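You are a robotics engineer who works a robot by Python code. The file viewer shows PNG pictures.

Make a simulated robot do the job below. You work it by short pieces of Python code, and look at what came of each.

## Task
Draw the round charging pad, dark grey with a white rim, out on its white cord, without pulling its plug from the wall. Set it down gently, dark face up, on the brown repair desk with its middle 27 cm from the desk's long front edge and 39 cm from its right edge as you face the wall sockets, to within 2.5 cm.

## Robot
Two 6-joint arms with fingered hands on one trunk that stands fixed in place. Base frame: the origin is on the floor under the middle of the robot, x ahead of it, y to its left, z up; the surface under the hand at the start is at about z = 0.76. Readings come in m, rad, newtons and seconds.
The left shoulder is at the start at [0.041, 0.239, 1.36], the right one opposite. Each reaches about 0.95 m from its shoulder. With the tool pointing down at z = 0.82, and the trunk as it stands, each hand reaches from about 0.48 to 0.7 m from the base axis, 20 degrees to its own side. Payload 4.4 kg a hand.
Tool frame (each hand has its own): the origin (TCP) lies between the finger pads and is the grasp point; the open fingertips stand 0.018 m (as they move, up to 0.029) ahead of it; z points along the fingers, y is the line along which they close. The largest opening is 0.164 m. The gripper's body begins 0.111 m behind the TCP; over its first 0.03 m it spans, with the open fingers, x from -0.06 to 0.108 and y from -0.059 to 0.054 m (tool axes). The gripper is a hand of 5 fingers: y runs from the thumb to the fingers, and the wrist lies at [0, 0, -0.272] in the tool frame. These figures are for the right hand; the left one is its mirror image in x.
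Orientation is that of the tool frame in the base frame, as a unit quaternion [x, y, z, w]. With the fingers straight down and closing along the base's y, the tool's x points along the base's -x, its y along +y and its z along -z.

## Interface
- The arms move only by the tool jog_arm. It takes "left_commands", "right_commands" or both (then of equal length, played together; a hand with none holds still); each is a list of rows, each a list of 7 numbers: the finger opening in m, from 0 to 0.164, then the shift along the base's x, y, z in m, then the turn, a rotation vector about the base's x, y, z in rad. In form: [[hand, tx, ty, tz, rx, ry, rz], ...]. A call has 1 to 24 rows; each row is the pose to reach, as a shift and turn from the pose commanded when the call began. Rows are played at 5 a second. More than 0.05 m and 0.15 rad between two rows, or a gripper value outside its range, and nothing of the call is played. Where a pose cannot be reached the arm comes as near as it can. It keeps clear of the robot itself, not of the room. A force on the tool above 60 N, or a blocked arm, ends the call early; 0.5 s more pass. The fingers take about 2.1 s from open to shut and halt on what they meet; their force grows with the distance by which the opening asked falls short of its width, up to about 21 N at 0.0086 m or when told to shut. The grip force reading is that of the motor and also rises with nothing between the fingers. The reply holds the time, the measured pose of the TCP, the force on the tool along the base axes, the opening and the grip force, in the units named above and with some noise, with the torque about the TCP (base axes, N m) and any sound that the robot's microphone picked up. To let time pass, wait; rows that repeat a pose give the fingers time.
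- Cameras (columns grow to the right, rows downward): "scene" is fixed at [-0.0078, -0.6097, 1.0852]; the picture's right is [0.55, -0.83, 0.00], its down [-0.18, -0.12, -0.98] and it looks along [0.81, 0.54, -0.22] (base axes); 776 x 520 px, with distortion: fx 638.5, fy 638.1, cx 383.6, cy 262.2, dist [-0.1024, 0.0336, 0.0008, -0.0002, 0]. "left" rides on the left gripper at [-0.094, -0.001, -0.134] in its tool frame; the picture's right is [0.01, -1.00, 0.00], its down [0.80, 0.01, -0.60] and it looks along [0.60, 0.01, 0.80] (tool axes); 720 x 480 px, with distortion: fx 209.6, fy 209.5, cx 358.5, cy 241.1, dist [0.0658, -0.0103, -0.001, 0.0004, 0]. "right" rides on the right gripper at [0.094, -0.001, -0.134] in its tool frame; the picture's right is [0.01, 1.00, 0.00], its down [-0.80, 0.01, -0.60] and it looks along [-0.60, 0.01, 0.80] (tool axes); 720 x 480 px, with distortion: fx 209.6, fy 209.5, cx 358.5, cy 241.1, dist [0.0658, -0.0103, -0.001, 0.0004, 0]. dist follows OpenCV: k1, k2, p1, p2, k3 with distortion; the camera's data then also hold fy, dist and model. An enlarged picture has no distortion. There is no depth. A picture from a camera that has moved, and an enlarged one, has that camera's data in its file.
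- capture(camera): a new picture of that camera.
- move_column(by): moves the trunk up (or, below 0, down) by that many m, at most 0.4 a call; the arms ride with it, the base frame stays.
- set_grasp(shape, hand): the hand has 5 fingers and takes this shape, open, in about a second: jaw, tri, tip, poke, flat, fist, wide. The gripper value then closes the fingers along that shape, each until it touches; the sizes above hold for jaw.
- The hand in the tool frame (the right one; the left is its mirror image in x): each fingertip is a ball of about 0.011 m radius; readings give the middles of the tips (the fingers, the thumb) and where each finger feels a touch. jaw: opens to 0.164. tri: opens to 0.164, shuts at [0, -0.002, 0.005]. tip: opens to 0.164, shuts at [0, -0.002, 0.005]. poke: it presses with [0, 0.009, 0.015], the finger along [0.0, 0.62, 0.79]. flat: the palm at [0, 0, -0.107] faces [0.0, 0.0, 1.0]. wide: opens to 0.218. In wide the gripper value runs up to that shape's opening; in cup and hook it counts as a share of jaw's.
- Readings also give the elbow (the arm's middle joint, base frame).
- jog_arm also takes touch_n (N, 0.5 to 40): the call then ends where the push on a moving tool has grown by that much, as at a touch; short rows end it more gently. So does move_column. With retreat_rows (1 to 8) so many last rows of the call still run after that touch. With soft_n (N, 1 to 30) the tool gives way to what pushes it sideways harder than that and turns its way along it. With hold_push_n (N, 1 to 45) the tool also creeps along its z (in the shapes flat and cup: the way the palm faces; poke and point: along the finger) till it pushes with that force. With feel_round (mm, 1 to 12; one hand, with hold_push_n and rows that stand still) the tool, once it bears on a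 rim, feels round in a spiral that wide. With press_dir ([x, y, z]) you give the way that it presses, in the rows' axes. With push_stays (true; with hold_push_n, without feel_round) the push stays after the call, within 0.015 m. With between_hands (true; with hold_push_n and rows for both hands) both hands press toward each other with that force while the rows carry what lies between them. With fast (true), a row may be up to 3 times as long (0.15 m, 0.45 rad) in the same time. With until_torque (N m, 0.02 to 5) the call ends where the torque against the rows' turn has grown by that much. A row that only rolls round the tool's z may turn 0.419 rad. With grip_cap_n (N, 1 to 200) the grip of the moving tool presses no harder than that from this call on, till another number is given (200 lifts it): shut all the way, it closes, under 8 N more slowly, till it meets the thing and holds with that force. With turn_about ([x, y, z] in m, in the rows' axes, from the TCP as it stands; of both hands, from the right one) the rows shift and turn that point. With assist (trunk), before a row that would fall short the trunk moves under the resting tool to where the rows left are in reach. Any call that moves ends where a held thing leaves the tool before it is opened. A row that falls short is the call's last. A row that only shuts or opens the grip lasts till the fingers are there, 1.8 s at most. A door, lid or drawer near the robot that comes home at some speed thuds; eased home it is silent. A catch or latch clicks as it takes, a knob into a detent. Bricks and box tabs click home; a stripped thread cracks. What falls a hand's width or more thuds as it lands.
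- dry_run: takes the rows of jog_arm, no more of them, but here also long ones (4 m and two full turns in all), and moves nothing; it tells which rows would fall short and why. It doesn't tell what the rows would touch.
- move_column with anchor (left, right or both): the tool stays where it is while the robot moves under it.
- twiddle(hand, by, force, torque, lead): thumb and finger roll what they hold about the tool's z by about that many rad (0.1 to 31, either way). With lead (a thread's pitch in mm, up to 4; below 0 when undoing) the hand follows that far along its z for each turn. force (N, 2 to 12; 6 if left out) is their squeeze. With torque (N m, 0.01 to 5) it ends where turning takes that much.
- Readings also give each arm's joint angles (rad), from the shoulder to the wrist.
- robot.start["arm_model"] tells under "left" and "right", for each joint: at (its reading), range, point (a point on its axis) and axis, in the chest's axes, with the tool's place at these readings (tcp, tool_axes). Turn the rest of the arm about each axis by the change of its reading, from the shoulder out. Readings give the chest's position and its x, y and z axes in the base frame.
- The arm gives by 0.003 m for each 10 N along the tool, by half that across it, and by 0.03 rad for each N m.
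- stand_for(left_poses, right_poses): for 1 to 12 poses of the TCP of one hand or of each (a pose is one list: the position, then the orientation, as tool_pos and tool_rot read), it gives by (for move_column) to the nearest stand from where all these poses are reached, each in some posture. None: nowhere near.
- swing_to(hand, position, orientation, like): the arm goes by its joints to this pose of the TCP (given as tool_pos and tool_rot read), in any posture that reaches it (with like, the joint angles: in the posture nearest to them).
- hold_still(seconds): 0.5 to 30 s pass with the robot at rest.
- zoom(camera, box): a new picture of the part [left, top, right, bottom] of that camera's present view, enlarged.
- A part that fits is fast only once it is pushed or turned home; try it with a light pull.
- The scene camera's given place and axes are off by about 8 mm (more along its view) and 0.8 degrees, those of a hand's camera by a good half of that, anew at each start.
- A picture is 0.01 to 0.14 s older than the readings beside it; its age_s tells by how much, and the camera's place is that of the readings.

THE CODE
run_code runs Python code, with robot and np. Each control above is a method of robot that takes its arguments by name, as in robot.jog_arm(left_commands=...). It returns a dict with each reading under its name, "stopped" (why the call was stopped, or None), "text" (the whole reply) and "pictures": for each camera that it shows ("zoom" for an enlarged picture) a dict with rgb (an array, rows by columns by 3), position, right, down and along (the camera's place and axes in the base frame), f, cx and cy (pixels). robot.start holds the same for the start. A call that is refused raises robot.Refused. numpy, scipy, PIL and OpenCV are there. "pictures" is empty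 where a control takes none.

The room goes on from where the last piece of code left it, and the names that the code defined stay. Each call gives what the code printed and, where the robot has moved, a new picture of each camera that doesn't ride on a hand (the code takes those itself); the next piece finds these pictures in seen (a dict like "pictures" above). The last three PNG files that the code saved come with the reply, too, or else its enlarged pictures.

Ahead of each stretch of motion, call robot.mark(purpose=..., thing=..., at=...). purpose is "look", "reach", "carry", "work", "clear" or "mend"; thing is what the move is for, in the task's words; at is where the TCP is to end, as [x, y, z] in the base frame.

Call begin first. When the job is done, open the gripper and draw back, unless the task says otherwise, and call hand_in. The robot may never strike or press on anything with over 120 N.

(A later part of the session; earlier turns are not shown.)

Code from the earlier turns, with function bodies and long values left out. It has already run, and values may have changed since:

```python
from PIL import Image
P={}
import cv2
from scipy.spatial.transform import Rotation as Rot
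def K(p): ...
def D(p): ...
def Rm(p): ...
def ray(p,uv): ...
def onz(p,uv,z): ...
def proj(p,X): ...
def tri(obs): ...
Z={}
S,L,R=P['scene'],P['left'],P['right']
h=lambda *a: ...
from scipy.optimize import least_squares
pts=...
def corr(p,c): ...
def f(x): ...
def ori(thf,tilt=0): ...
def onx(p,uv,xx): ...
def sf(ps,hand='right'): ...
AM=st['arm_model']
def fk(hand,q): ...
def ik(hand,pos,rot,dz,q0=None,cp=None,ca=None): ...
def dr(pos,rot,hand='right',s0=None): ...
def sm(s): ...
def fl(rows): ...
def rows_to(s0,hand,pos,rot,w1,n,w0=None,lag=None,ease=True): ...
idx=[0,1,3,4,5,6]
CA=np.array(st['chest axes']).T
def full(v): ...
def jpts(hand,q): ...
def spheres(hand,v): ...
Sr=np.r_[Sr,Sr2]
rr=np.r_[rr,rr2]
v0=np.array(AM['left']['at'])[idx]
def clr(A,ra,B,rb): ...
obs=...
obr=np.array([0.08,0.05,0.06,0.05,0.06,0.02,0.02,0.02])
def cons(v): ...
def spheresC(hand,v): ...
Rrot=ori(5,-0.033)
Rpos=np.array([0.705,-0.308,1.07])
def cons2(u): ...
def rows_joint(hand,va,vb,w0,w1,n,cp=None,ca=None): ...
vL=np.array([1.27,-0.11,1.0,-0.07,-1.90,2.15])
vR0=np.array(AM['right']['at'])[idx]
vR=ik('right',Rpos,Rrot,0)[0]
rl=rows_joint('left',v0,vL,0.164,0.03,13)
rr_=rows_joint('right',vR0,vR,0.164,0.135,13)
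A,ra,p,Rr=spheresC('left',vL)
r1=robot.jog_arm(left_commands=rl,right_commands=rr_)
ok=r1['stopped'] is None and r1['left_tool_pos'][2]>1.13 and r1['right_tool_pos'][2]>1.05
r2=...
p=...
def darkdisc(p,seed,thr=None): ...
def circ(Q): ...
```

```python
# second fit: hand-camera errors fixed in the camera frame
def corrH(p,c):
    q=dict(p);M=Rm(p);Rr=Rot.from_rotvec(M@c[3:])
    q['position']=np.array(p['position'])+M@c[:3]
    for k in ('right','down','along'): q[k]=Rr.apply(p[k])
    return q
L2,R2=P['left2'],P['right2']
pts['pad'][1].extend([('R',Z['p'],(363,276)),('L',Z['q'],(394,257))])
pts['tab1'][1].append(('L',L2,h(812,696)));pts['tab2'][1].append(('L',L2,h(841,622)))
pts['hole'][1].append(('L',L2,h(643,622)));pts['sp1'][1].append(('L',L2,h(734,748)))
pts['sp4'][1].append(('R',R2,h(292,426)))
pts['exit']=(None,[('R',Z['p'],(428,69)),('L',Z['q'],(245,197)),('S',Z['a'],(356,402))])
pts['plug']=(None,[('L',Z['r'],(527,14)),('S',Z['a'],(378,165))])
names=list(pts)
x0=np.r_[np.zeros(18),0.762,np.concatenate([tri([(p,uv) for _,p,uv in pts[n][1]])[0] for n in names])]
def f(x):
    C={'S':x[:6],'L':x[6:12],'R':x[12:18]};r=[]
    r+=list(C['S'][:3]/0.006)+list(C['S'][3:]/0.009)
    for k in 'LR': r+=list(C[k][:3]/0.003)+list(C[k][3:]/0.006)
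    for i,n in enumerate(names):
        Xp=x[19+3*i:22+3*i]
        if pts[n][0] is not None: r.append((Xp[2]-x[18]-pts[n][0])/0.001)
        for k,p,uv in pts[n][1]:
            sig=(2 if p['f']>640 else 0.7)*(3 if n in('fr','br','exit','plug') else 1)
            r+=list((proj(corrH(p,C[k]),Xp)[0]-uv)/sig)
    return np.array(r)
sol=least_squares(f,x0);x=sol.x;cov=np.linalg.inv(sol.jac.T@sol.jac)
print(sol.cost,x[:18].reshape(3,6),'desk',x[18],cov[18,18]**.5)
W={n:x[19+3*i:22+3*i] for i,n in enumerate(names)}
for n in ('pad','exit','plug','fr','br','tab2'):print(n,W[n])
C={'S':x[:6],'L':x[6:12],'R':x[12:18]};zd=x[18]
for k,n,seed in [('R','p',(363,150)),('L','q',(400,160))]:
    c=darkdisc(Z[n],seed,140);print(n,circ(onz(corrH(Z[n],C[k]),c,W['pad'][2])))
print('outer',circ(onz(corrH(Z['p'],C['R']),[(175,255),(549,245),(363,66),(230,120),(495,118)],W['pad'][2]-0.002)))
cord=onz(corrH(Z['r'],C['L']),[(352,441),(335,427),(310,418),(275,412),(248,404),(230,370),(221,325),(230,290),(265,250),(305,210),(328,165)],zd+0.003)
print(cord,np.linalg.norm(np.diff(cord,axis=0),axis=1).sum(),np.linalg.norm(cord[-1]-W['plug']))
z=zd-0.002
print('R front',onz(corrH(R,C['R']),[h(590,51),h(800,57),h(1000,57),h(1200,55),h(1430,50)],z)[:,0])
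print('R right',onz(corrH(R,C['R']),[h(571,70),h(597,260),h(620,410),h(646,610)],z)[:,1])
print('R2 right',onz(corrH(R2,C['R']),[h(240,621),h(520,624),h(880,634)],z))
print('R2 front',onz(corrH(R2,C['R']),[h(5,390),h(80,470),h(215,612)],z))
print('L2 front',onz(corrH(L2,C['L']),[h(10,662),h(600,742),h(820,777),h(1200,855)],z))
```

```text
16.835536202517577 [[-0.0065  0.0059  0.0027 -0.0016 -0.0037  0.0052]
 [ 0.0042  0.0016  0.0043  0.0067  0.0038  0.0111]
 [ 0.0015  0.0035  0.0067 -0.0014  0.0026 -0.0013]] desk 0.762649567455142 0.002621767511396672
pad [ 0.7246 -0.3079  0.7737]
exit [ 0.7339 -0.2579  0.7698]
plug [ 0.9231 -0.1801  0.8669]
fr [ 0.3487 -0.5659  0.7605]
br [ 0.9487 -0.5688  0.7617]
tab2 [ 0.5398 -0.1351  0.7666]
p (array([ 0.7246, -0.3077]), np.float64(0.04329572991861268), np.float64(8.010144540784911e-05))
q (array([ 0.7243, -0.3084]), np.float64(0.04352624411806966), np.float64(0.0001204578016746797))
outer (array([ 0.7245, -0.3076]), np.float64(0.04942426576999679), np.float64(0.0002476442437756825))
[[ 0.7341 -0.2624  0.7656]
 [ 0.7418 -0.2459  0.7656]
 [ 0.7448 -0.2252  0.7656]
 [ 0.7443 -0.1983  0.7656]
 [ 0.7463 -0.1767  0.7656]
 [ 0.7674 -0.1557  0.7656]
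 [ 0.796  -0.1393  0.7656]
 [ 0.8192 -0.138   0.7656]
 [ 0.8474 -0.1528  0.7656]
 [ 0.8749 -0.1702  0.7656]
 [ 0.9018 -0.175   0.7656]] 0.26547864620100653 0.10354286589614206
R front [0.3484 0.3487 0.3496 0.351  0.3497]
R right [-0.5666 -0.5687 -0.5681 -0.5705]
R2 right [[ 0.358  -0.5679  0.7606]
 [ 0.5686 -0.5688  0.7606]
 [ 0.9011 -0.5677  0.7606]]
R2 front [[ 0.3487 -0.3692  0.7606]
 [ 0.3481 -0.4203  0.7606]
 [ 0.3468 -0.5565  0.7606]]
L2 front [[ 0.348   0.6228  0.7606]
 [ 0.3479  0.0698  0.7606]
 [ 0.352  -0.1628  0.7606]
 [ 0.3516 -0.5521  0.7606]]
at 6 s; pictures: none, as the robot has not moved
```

```python
pad=np.array([0.7246,-0.3079]);tgt=np.array([0.617,-0.179])
s0=r2
ra_=rows_to(s0,'right',np.r_[pad,0.786],ori(4,-0.033),0.12,6,w0=0.135,lag=[0.6,0.6,1])
d=robot.dry_run(right_commands=ra_+[[0.12,*ra_[-1][1:3],ra_[-1][3]-0.013,*ra_[-1][4:]]]);print(d['text'])
if 'every row' in d['text']:
    robot.mark(purpose='reach',thing='round charging pad',at=[0.7246,-0.3079,0.779])
    r3=robot.jog_arm(right_commands=ra_);print(r3['text'])
    if r3['stopped'] is None:
        r4=robot.jog_arm(right_commands=[[0.12,0,0,-0.0013*i,0,0,0] for i in range(1,11)],touch_n=2.5);print(r4['text'])
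r=robot.zoom(camera='scene',box=[440,310,580,400]);Image.fromarray(r['pictures']['zoom']['rgb']).save('s4.png')
p=robot.capture(camera='right')['pictures']['right'];Image.fromarray(p['rgb']).resize((1440,960),Image.LANCZOS).save('r4.png')
r=robot.zoom(camera='left',box=[490,160,660,310]);Image.fromarray(r['pictures']['zoom']['rgb']).save('l4.png')
```

```text
every row is in reach
right fingertips at the last pose, as now bent (base frame): [[0.798, -0.258, 0.77], [0.8, -0.287, 0.77], [0.802, -0.315, 0.77], [0.804, -0.344, 0.77], [0.64, -0.312, 0.768]]
time_s: 8.8
left_tool_pos: [0.7098, 0.0113, 0.9519]
left_tool_rot: [-0.096, 0.98, 0.034, 0.17]
left_ft_force: [-0.5, -0.7, 0.6]
left_wrist_torque: [0.0, -0.02, -0.01]
left_width: 0.0304
left_gripper_force: 0.1
left_shape: jaw
left_fingertips: [[-0.043, 0.0253, 0.006], [-0.0137, 0.0255, 0.0059], [0.014, 0.0264, 0.0058], [0.0423, 0.0263, 0.0056], [0.0002, -0.0285, 0.0028]]
left_joint angles: [1.276, -0.117, 0.0, 1.107, -0.099, -1.962, 2.147]
left_elbow: [0.3673, 0.118, 1.0402]
right_tool_pos: [0.7217, -0.3056, 0.7866]
right_tool_rot: [0.681, 0.732, 0.01, 0.011]
right_ft_force: [-0.3, -0.3, 0.4]
right_wrist_torque: [0.01, -0.04, 0.01]
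right_width: 0.1201
right_gripper_force: 0.0
right_shape: jaw
right_fingertips: [[0.043, 0.0721, 0.0061], [0.0141, 0.0726, 0.0064], [-0.0143, 0.0728, 0.0068], [-0.043, 0.0723, 0.0073], [-0.0007, -0.0747, 0.0034]]
right_joint angles: [1.122, 0.374, 0.0, 0.702, 0.34, -1.737, -0.052]
right_elbow: [0.3765, -0.3032, 1.028]
right joints allow a turn about the tool's z of: [2.967, -2.793]
trunk travel left (down, up): [-0.4, 0.342]
chest position: [0.0249, -0.0033, 1.1464]
chest axes: [[0.9979, 0.0001, -0.0643], [0.0, 1.0, 0.002], [0.0643, -0.002, 0.9979]]
time_s: 10.9
left_tool_pos: [0.71, 0.0112, 0.9518]
left_tool_rot: [-0.096, 0.98, 0.034, 0.17]
left_ft_force: [0.7, 0.3, 0.0]
left_wrist_torque: [0.0, -0.03, 0.03]
left_width: 0.0304
left_gripper_force: 0.1
left_shape: jaw
left_fingertips: [[-0.043, 0.0253, 0.006], [-0.0137, 0.0255, 0.0059], [0.014, 0.0264, 0.0058], [0.0423, 0.0263, 0.0056], [0.0002, -0.0285, 0.0028]]
left_joint angles: [1.276, -0.117, 0.0, 1.107, -0.099, -1.962, 2.147]
left_elbow: [0.3673, 0.118, 1.0402]
right_tool_pos: [0.7222, -0.3065, 0.7807]
right_tool_rot: [0.681, 0.732, 0.01, 0.01]
right_ft_force: [-0.1, 0.9, -0.4]
right_wrist_torque: [0.0, -0.02, 0.0]
right_width: 0.1203
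right_gripper_force: 0.0
right_shape: jaw
right_fingertips: [[0.043, 0.0721, 0.0061], [0.0141, 0.0726, 0.0064], [-0.0143, 0.0728, 0.0068], [-0.043, 0.0723, 0.0073], [-0.0005, -0.0757, 0.003]]
right_joint angles: [1.122, 0.372, 0.0, 0.682, 0.339, -1.719, -0.056]
right_elbow: [0.3796, -0.2994, 1.0274]
right joints allow a turn about the tool's z of: [2.967, -2.793]
trunk travel left (down, up): [-0.4, 0.341]
chest position: [0.0251, -0.0033, 1.1464]
chest axes: [[0.9979, 0.0001, -0.0644], [0.0, 1.0, 0.002], [0.0644, -0.002, 0.9979]]
stopped in row 8 (right hand): the force on the tool changed by as much as was asked; the commanded pose now lies on the row's line, as far along as the tool got
at 11 s; pictures: scene, s4.png, r4.png, l4.png
```

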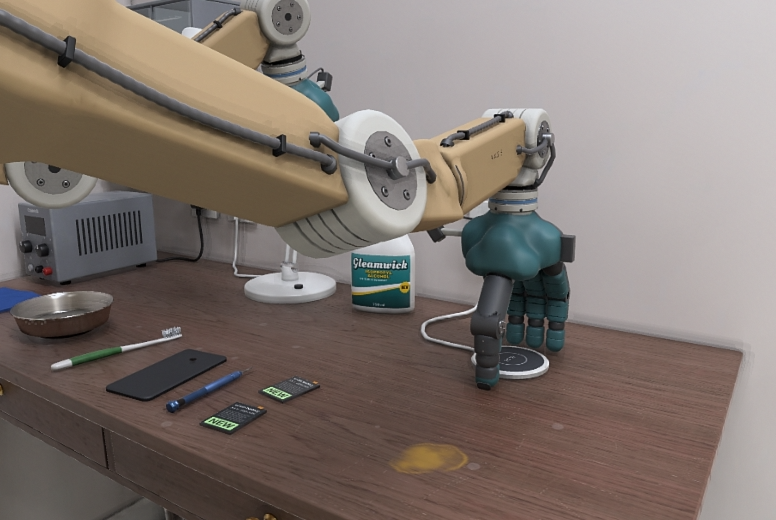

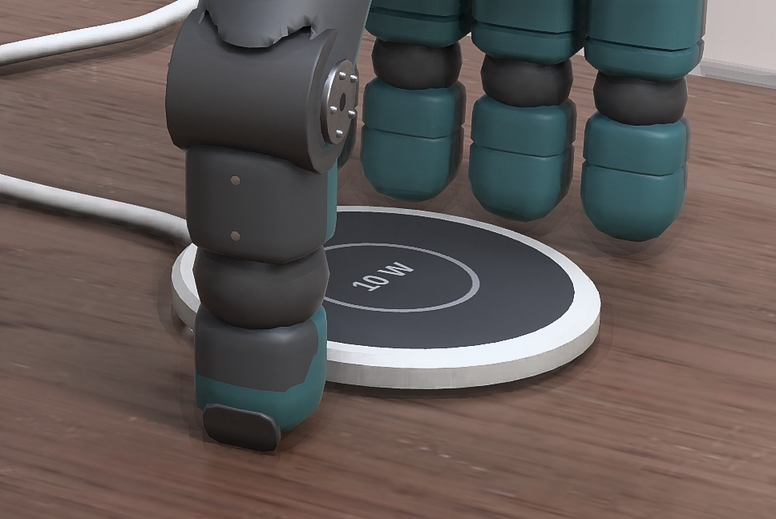

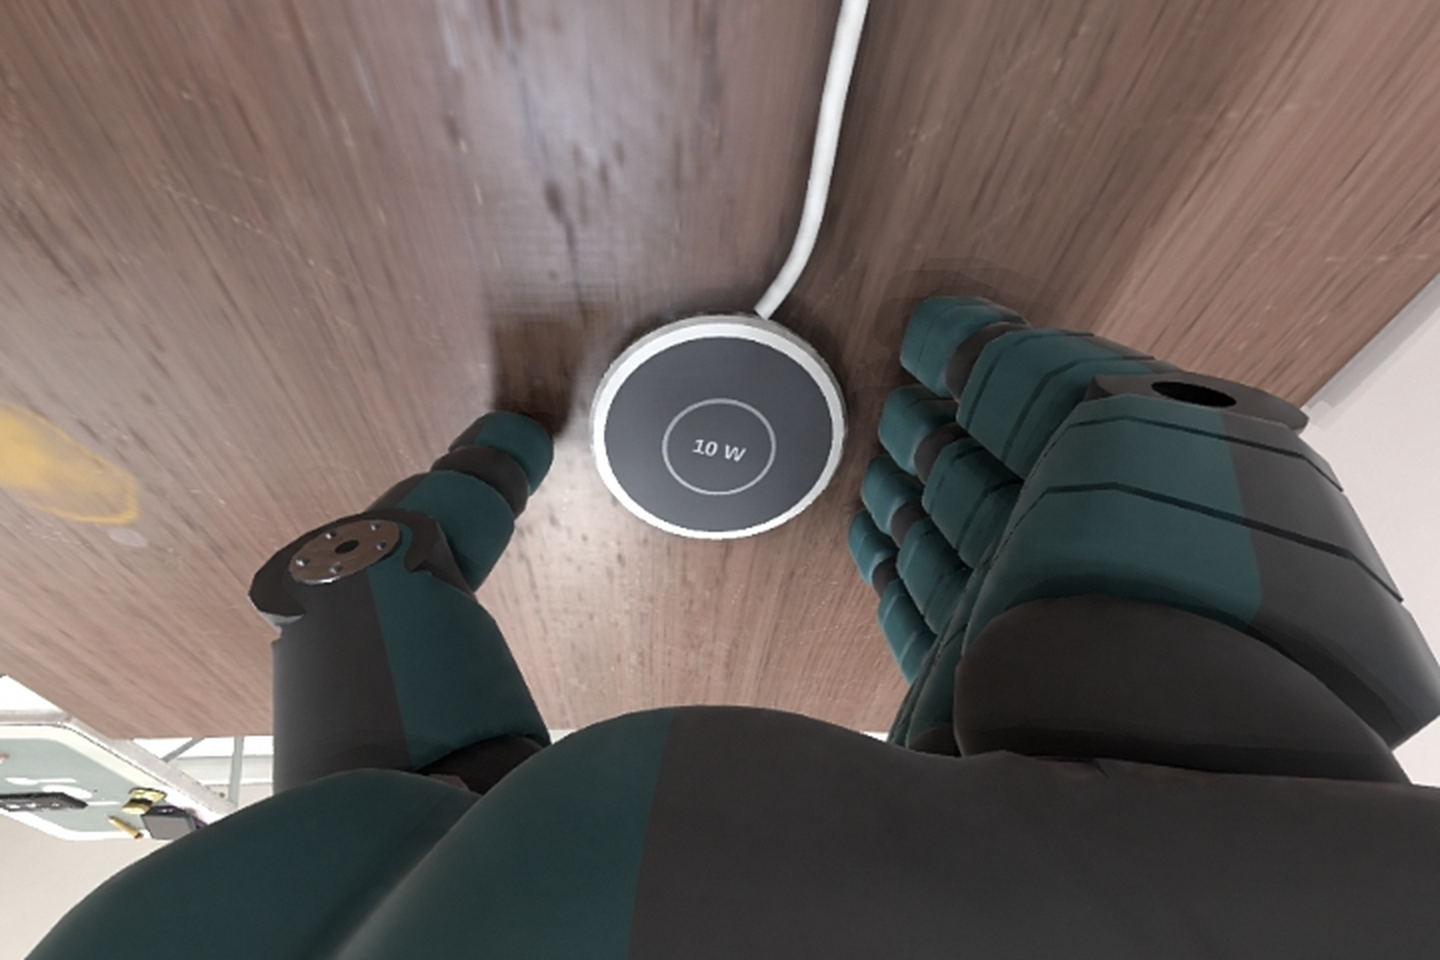

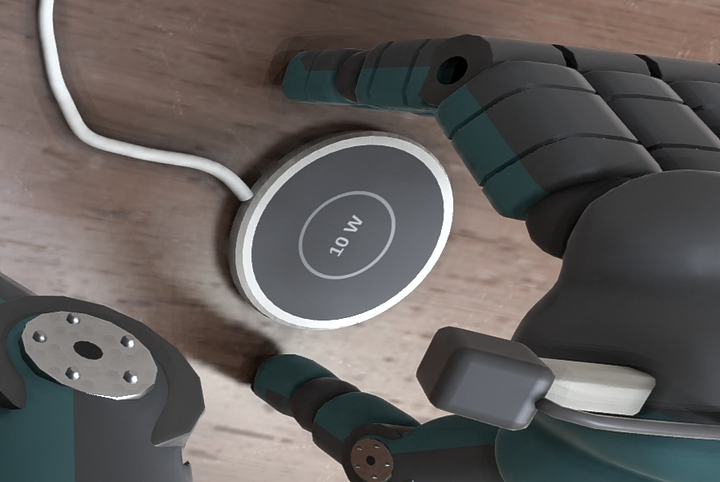

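```python
robot.mark(purpose='reach',thing='round charging pad',at=[0.7222,-0.3065,0.7807])
r5=robot.jog_arm(right_commands=[[0.0,0,0,0,0,0,0]],grip_cap_n=14);print(r5['text'])
def shots(tag,sb=[440,310,580,400],lb=[490,160,660,310]):
    r=robot.zoom(camera='scene',box=sb);Z['s'+tag]=r['pictures']['zoom'];Image.fromarray(Z['s'+tag]['rgb']).save(f's{tag}.png')
    p=P['r'+tag]=robot.capture(camera='right')['pictures']['right'];Image.fromarray(p['rgb']).resize((1440,960),Image.LANCZOS).save(f'r{tag}.png')
    r=robot.zoom(camera='left',box=lb);Z['l'+tag]=r['pictures']['zoom'];Image.fromarray(Z['l'+tag]['rgb']).save(f'l{tag}.png')
shots('5')
```

```text
time_s: 12.8
left_tool_pos: [0.7099, 0.0115, 0.9518]
left_tool_rot: [-0.096, 0.98, 0.034, 0.17]
left_ft_force: [0.8, -0.5, -0.1]
left_mean force: [-0.02, -0.1, 0.07]
left_wrist_torque: [-0.01, -0.01, -0.01]
left_width: 0.0304
left_gripper_force: 0.0
left_shape: jaw
left_fingertips: [[-0.043, 0.0253, 0.006], [-0.0137, 0.0255, 0.0059], [0.014, 0.0264, 0.0058], [0.0423, 0.0263, 0.0056], [0.0002, -0.0285, 0.0028]]
left_joint angles: [1.276, -0.117, 0.0, 1.107, -0.099, -1.96, 2.147]
left_elbow: [0.3673, 0.118, 1.0402]
right_tool_pos: [0.7229, -0.3064, 0.7806]
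right_tool_rot: [0.681, 0.732, 0.01, 0.011]
right_ft_force: [1.7, -0.1, 2.7]
right_mean force: [0.35, -0.11, 1.02]
right_wrist_torque: [0.01, 0.13, 0.0]
right_width: 0.0895
right_gripper_force: 0.1
right_shape: jaw
right_fingertips: [[0.0431, 0.0549, 0.007], [0.0149, 0.0546, 0.0077], [-0.014, 0.0546, 0.0063], [-0.0435, 0.0542, 0.0068], [-0.0003, -0.0597, 0.004]]
right_touch: [-, -, [-0.0137, 0.0474, 0.013], -, [0.0004, -0.0589, 0.016]]
right_joint angles: [1.124, 0.372, 0.0, 0.682, 0.339, -1.721, -0.056]
right_elbow: [0.3773, -0.3001, 1.0311]
right joints allow a turn about the tool's z of: [2.967, -2.793]
trunk travel left (down, up): [-0.4, 0.341]
chest position: [0.0248, -0.003, 1.1465]
chest axes: [[0.9979, 0.0002, -0.0642], [0.0, 1.0, 0.0018], [0.0642, -0.0018, 0.9979]]
at 13 s; pictures: scene, s5.png, r5.png, l5.png
```

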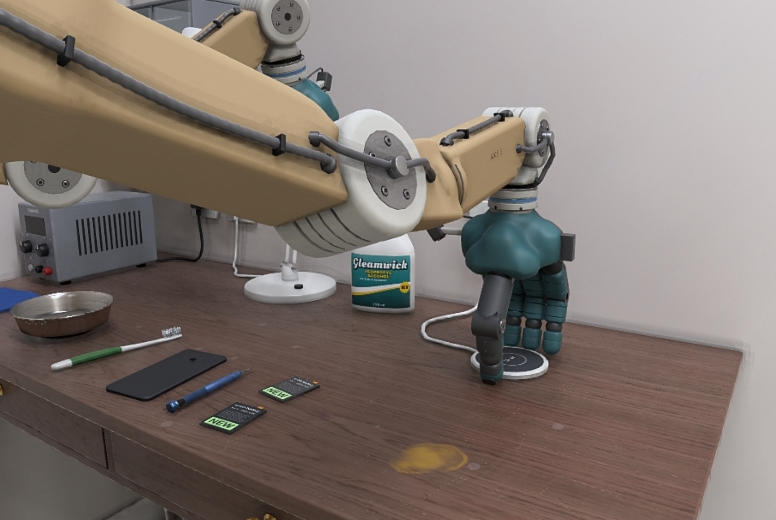

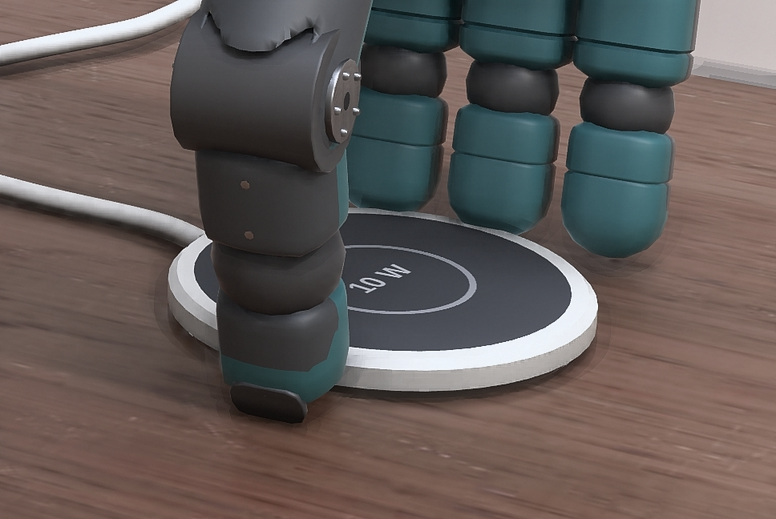

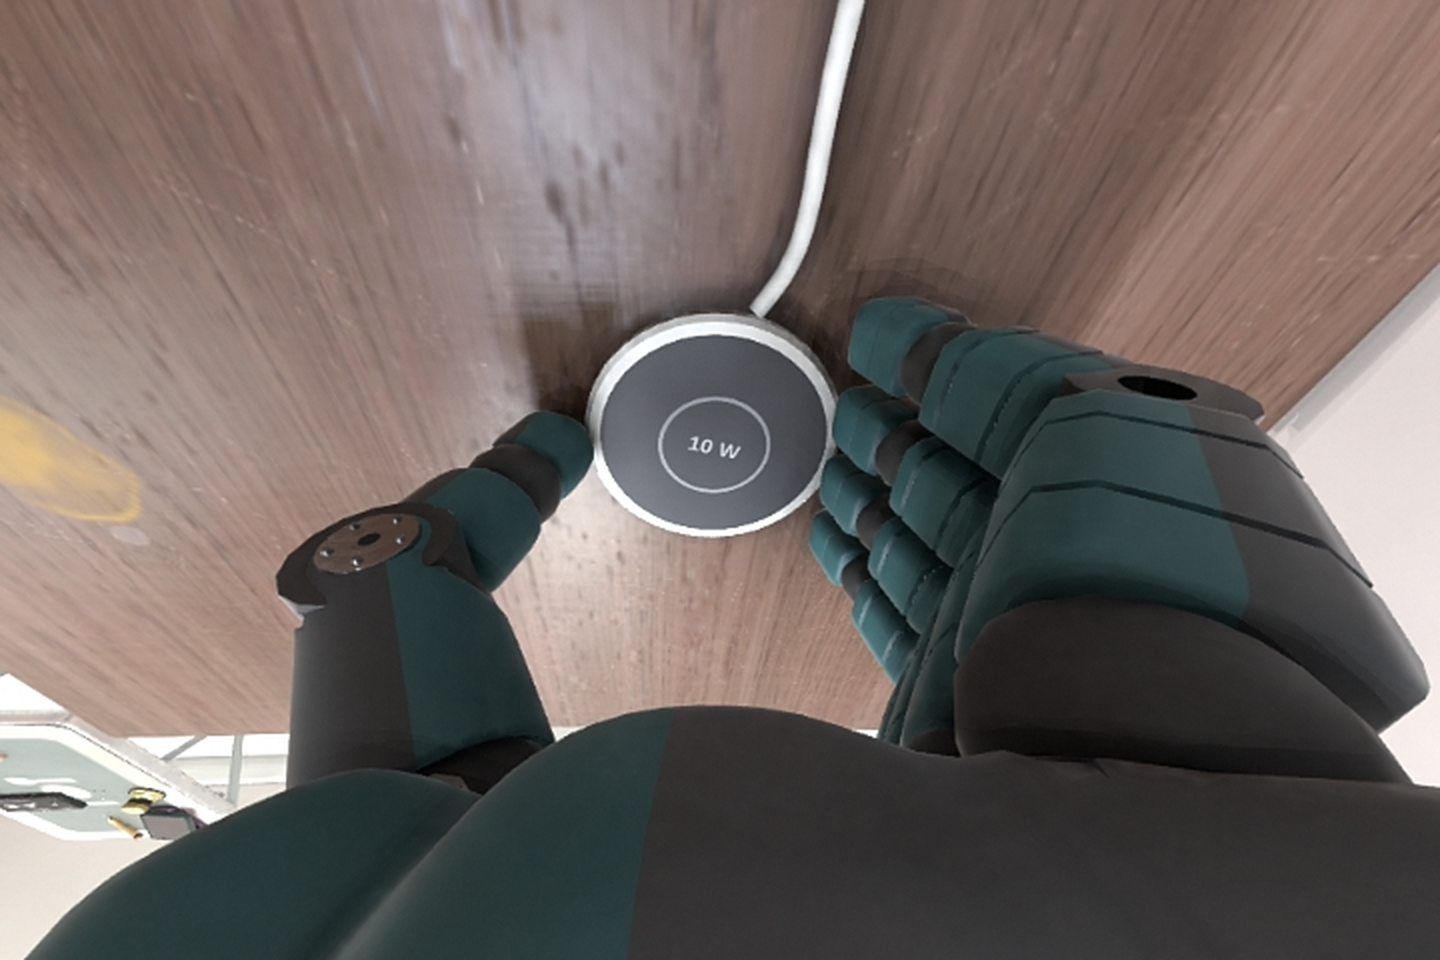

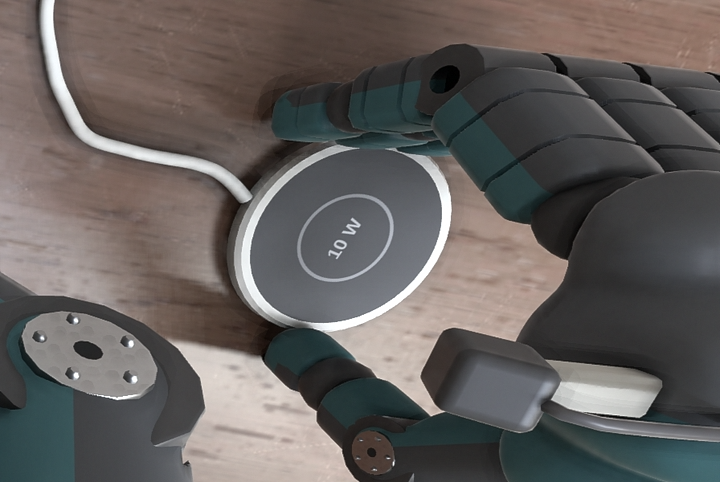

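```python
def show(r):
    print('\n'.join(l for l in r['text'].split('\n') if not l.startswith(('left','trunk','chest','right joints'))))
r6=robot.hold_still(seconds=0.6);show(r6)
shots('6',sb=[460,330,570,395],lb=[520,180,620,280])
```

```text
time_s: 13.4
right_tool_pos: [0.7225, -0.3065, 0.7805]
right_tool_rot: [0.681, 0.732, 0.01, 0.01]
right_ft_force: [1.0, 0.7, 3.6]
right_mean force: [0.92, 0.43, 3.33]
right_wrist_torque: [-0.02, 0.03, 0.02]
right_width: 0.0882
right_gripper_force: 4.9
right_shape: jaw
right_fingertips: [[0.0426, 0.055, 0.0073], [0.0136, 0.0542, 0.0067], [-0.0134, 0.054, 0.0067], [-0.0435, 0.0542, 0.0068], [0.0001, -0.0599, 0.0041]]
right_touch: [-, [0.0129, 0.0472, 0.0136], [-0.0152, 0.0478, 0.0133], -, [-0.0002, -0.0544, 0.0139]]
right_joint angles: [1.124, 0.372, 0.0, 0.682, 0.339, -1.721, -0.056]
right_elbow: [0.3793, -0.2988, 1.0295]
at 13 s; pictures: scene, s6.png, r6.png, l6.png
```

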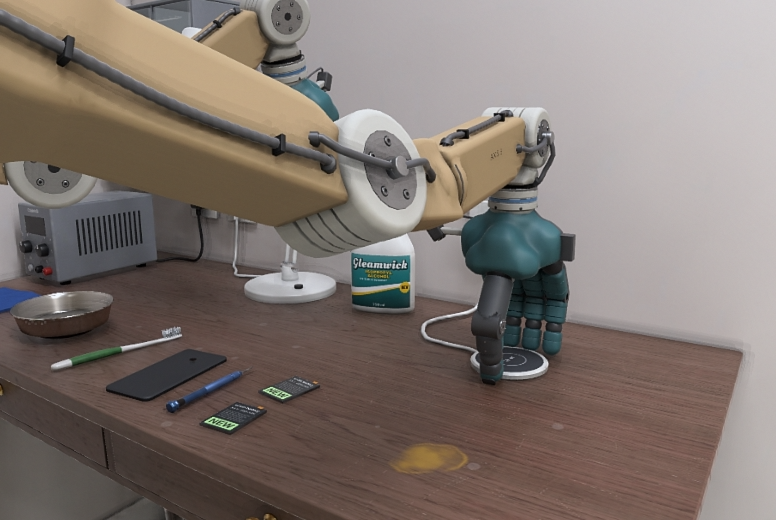

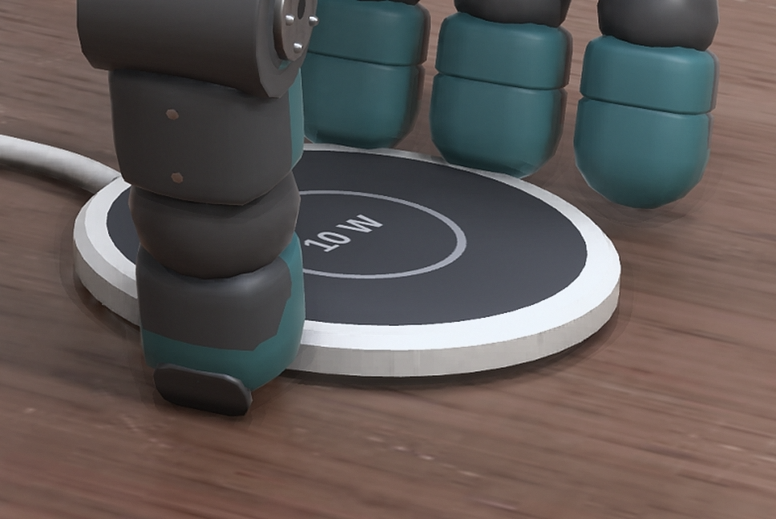

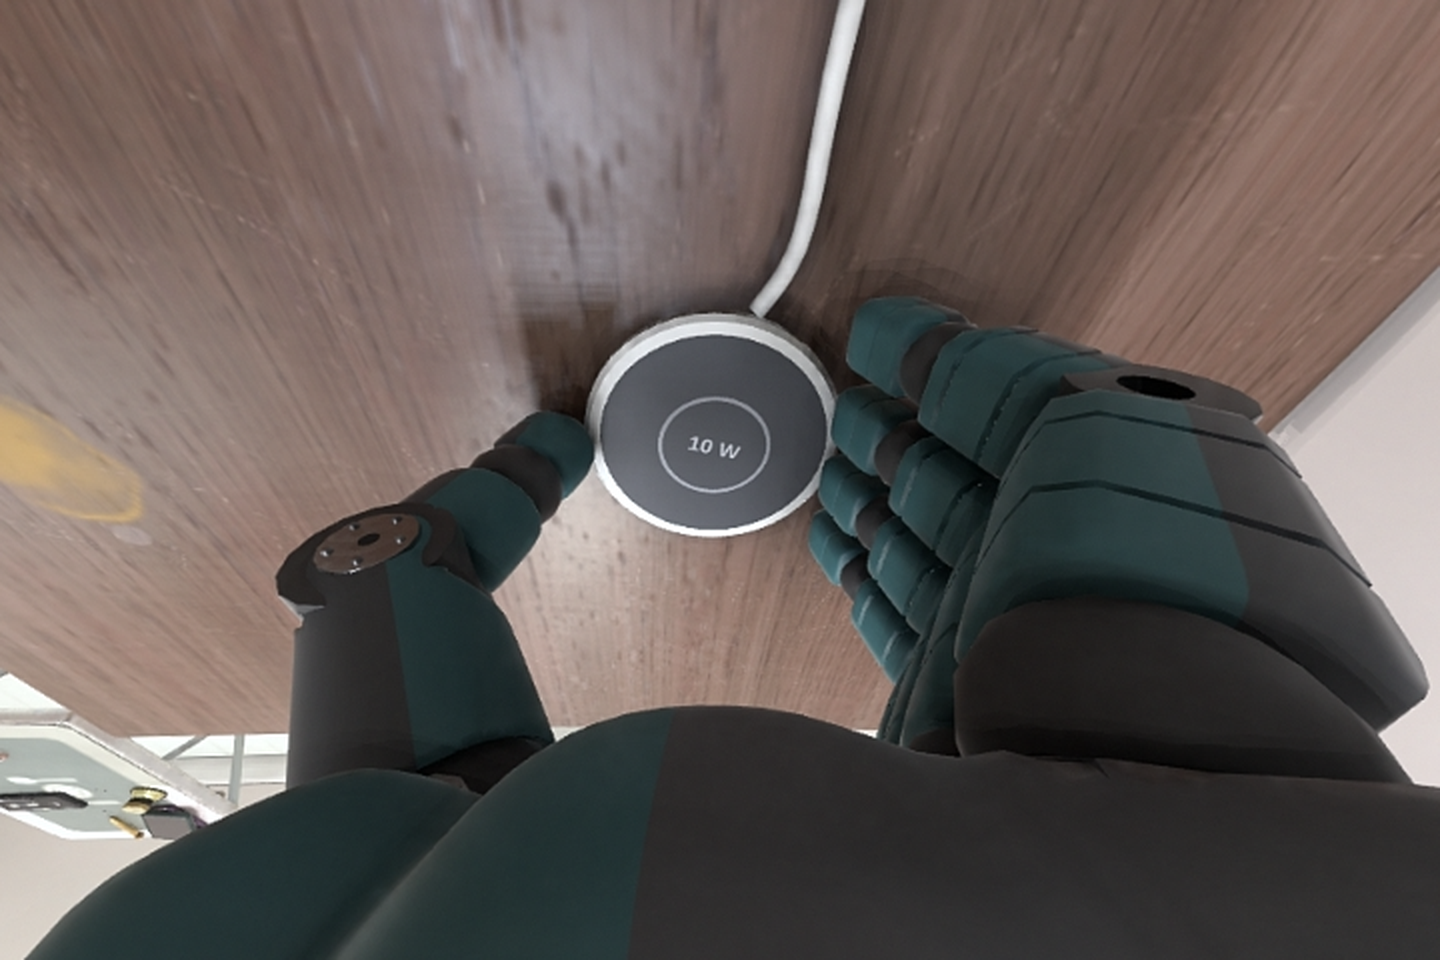

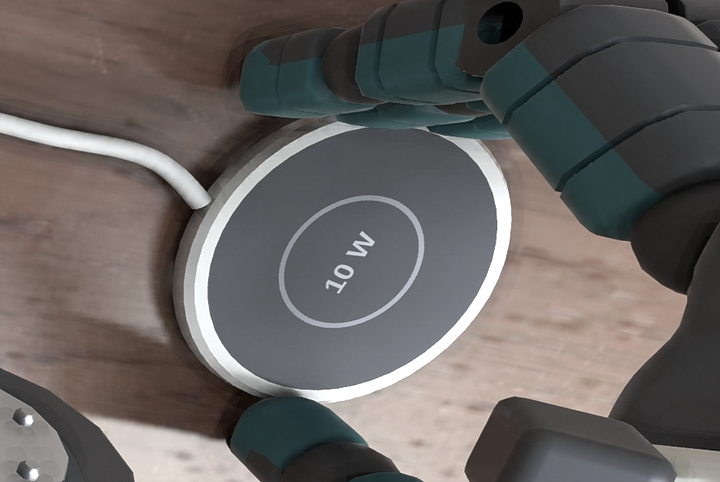

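```python
robot.mark(purpose='mend',thing='round charging pad',at=[0.7229,-0.3065,0.779])
ax=np.array([-np.sin(np.radians(4)),np.cos(np.radians(4)),0])
e=[0.0004,0,-0.0016,*(ax*0.025)]
r7=robot.jog_arm(right_commands=fl([[0.099,0,0,0,0,0,0],[0.099,*e],[0.099,*e]]),grip_cap_n=14);show(r7)
```

```text
time_s: 15.3
right_tool_pos: [0.722, -0.3067, 0.7782]
right_tool_rot: [0.681, 0.732, 0.003, 0.001]
right_ft_force: [-1.5, -0.4, 0.8]
right_wrist_torque: [-0.01, 0.14, 0.01]
right_width: 0.1018
right_gripper_force: 6.2
right_shape: jaw
right_fingertips: [[0.0429, 0.0601, 0.0071], [0.0135, 0.0601, 0.007], [-0.0144, 0.0605, 0.0072], [-0.0429, 0.0602, 0.0072], [-0.0006, -0.0671, 0.004]]
right_touch: [-, -, -, -, [-0.0047, -0.0754, 0.0192]]
right_joint angles: [1.161, 0.372, 0.0, 0.6, 0.337, -1.703, -0.072]
right_elbow: [0.3851, -0.2971, 1.0406]
at 15 s; pictures: scene
```

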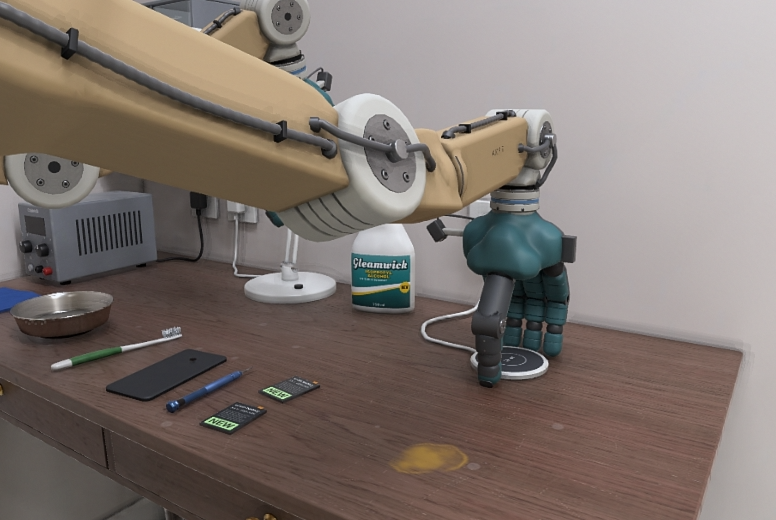

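```python
robot.mark(purpose='reach',thing='round charging pad',at=[0.722,-0.3067,0.7782])
r8=robot.jog_arm(right_commands=[[0.0,0,0,0,0,0,0]]*4,grip_cap_n=14);show(r8)
shots('8',sb=[460,330,570,395],lb=[520,180,620,280])
```

```text
time_s: 16.5
right_tool_pos: [0.7234, -0.3066, 0.7806]
right_tool_rot: [0.681, 0.732, 0.004, 0.002]
right_ft_force: [0.2, -0.4, 2.8]
right_mean force: [-0.36, -0.09, 2.56]
right_wrist_torque: [-0.02, 0.02, 0.0]
right_width: 0.0883
right_gripper_force: 5.3
right_shape: jaw
right_fingertips: [[0.0423, 0.0537, 0.0069], [0.0139, 0.0536, 0.0064], [-0.0143, 0.054, 0.0075], [-0.0434, 0.0539, 0.0069], [0.0006, -0.0601, 0.0028]]
right_touch: [-, [0.0136, 0.0457, 0.0125], [-0.0137, 0.0466, 0.0129], -, [-0.0005, -0.0514, 0.0123]]
right_joint angles: [1.161, 0.372, 0.0, 0.604, 0.337, -1.702, -0.07]
right_elbow: [0.3834, -0.299, 1.0437]
at 17 s; pictures: scene, s8.png, r8.png, l8.png
```

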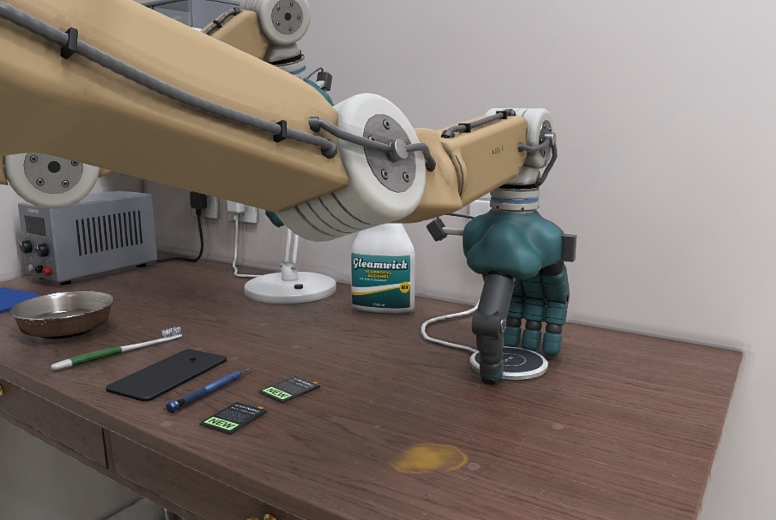

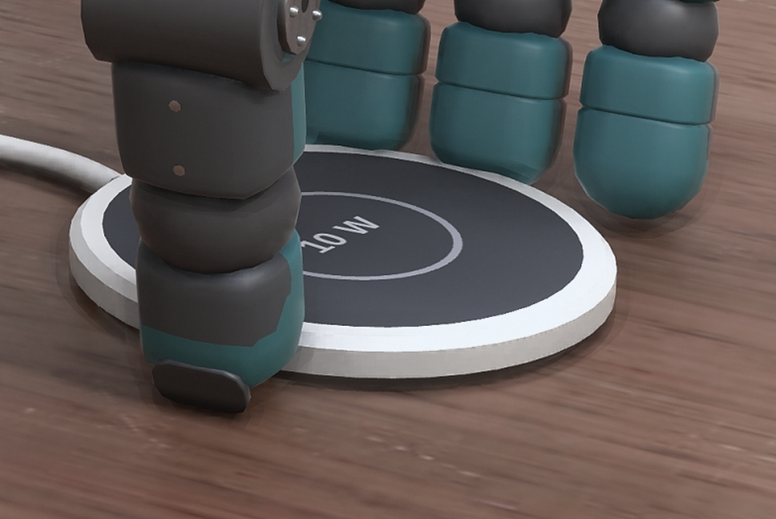

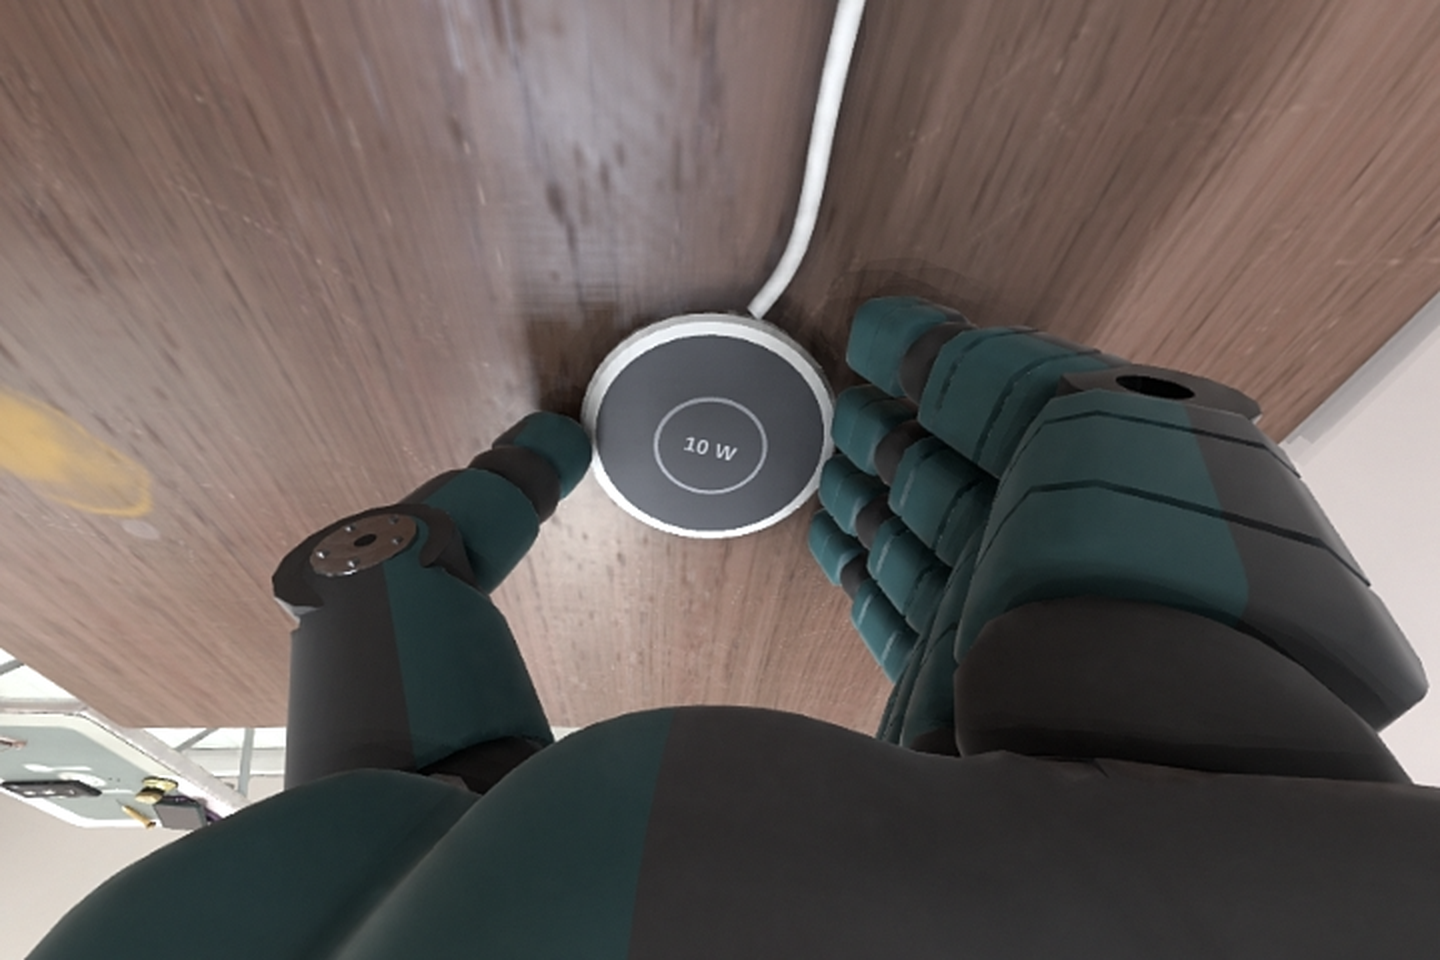

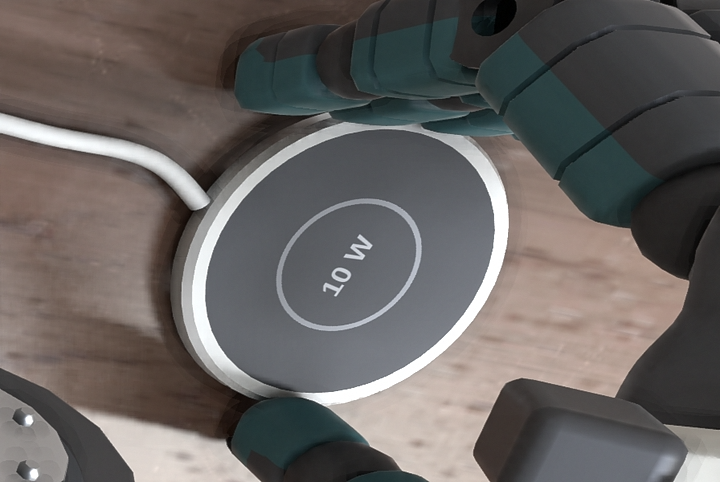

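```python
s=r8
qn=np.array(s['right_joint angles']);cp=np.array(s['chest position']);ca=np.array(s['chest axes'])
p_,R_=fk('right',qn);off=np.array(s['right_tool_pos'])-(cp+ca.T@p_);Rn=Rot.from_quat(s['right_tool_rot'])
dR=Rot.from_matrix(ca.T@R_)*Rn.inv();print(off,dR.as_rotvec())
def ikn(pos,rot,up):
    f_=up/0.2
    cpp=cp+[-0.011*f_,0,up];caa=(Rot.from_rotvec([0,-0.051*f_,0]).as_matrix()@ca.T).T
    return ik('right',np.array(pos)-off,dR*rot,0,q0=qn,cp=cpp,ca=caa)
p0=np.array(s['right_tool_pos'])
for up in (0,0.02,0.04,0.06,0.08,0.1):
    print(up)
    for u in (0,0.25,0.5,0.75,1):
        pos=np.r_[p0[:2]+(tgt-p0[:2])*u,0.793];v,e1,e2=ikn(pos,Rot.from_euler('z',-np.radians(60)*u)*Rn,up)
        print('   ',u,'elbow %.2f j6 %.3f j2 %.2f err %.4f %.3f'%(v[2],v[4],v[1],e1,e2))
rows=rows_to(s,'right',np.r_[tgt,0.793],Rot.from_euler('z',-np.radians(60))*Rn,0,10,w0=0,ease=False)
print(robot.dry_run(right_commands=rows)['text'])
```

```text
[ 0.0068 -0.0025 -0.0062] [-0.003  -0.0071 -0.0011]
0
    0 elbow 0.63 j6 -1.732 j2 0.38 err 0.0000 0.000
    0.25 elbow 0.91 j6 -1.871 j2 0.33 err 0.0000 0.000
    0.5 elbow 1.11 j6 -1.969 j2 0.27 err 0.0000 0.000
    0.75 elbow 1.21 j6 -2.007 j2 0.21 err 0.0116 0.012
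    1 elbow 1.28 j6 -2.007 j2 0.14 err 0.0304 0.036
0.02
    0 elbow 0.57 j6 -1.674 j2 0.37 err 0.0000 0.000
    0.25 elbow 0.88 j6 -1.824 j2 0.32 err 0.0000 0.000
    0.5 elbow 1.08 j6 -1.925 j2 0.26 err 0.0000 0.000
    0.75 elbow 1.23 j6 -2.006 j2 0.19 err 0.0000 0.000
    1 elbow 1.30 j6 -2.007 j2 0.12 err 0.0181 0.022
0.04
    0 elbow 0.49 j6 -1.607 j2 0.35 err 0.0000 0.000
    0.25 elbow 0.83 j6 -1.773 j2 0.31 err 0.0000 0.000
    0.5 elbow 1.04 j6 -1.877 j2 0.25 err 0.0000 0.000
    0.75 elbow 1.20 j6 -1.959 j2 0.18 err 0.0000 0.000
    1 elbow 1.31 j6 -2.007 j2 0.11 err 0.0056 0.007
0.06
    0 elbow 0.37 j6 -1.518 j2 0.34 err 0.0000 0.000
    0.25 elbow 0.78 j6 -1.719 j2 0.30 err 0.0000 0.000
    0.5 elbow 1.00 j6 -1.827 j2 0.24 err 0.0000 0.000
    0.75 elbow 1.16 j6 -1.911 j2 0.17 err 0.0000 0.000
    1 elbow 1.29 j6 -1.979 j2 0.09 err 0.0000 0.000
0.08
    0 elbow 0.18 j6 -1.388 j2 0.33 err 0.0015 0.004
    0.25 elbow 0.72 j6 -1.659 j2 0.28 err 0.0000 0.000
    0.5 elbow 0.95 j6 -1.775 j2 0.23 err 0.0000 0.000
    0.75 elbow 1.12 j6 -1.860 j2 0.16 err 0.0000 0.000
    1 elbow 1.26 j6 -1.929 j2 0.08 err 0.0000 0.000
0.1
    0 elbow 0.18 j6 -1.349 j2 0.32 err 0.0052 0.015
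    0.25 elbow 0.64 j6 -1.593 j2 0.27 err 0.0000 0.000
    0.5 elbow 0.90 j6 -1.718 j2 0.22 err 0.0000 0.000
    0.75 elbow 1.08 j6 -1.807 j2 0.15 err 0.0000 0.000
    1 elbow 1.21 j6 -1.876 j2 0.08 err 0.0000 0.000
right hand would fall short: row 8, 9, 10 (row 8: joint 5 at its end (1 is at the shoulder); short by 0.01 m and 0.052 rad; the last pose is in reach with the trunk moved by 0.05 m; with assist the robot looks for a place from which the rows are in reach)
right fingertips at the last pose, as now bent (base frame): [[0.682, -0.2, 0.784], [0.658, -0.216, 0.784], [0.634, -0.231, 0.784], [0.61, -0.248, 0.784], [0.582, -0.129, 0.787]]
at 17 s; pictures: scene
```

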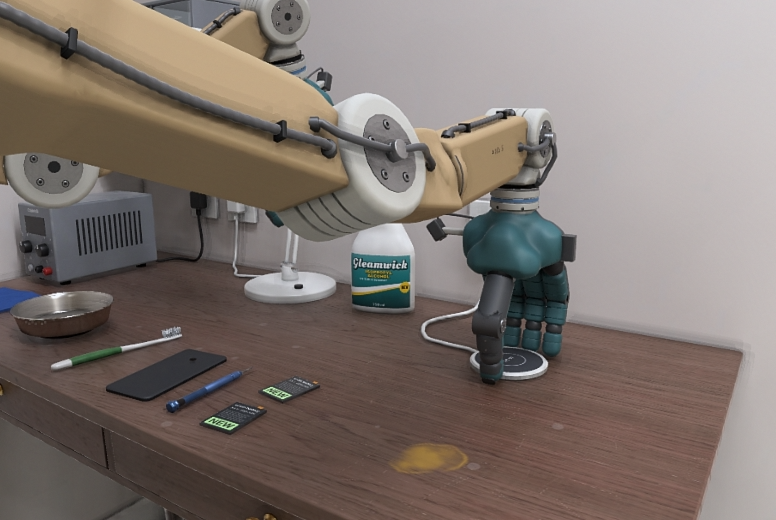

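```python
robot.mark(purpose='carry',thing='round charging pad',at=[0.7214,-0.3066,0.791])
r9=robot.jog_arm(right_commands=[[0.0,dx,0,dz,0,0,0] for dx,dz in [(0,0.002),(0,0.0045),(-0.0005,0.0075),(-0.001,0.010),(-0.002,0.012)]]);show(r9)
shots('9',sb=[460,325,570,395],lb=[520,180,620,280])
```

```text
time_s: 18.0
right_tool_pos: [0.7207, -0.3063, 0.7878]
right_tool_rot: [0.681, 0.732, 0.004, 0.002]
right_ft_force: [0.7, -0.6, -0.4]
right_wrist_torque: [0.0, -0.01, 0.01]
right_width: 0.0689
right_gripper_force: 0.1
right_shape: jaw
right_fingertips: [[0.0428, 0.045, 0.007], [0.0133, 0.0446, 0.0077], [-0.0147, 0.0452, 0.0068], [-0.0422, 0.0449, 0.0076], [0.0004, -0.0512, 0.0039]]
right_joint angles: [1.148, 0.375, 0.0, 0.651, 0.342, -1.738, -0.061]
right_elbow: [0.3816, -0.3003, 1.0367]
stopped in row 5 (right hand): the held thing left the tool; the commanded pose is now the measured one
at 18 s; pictures: scene, s9.png, r9.png, l9.png
```

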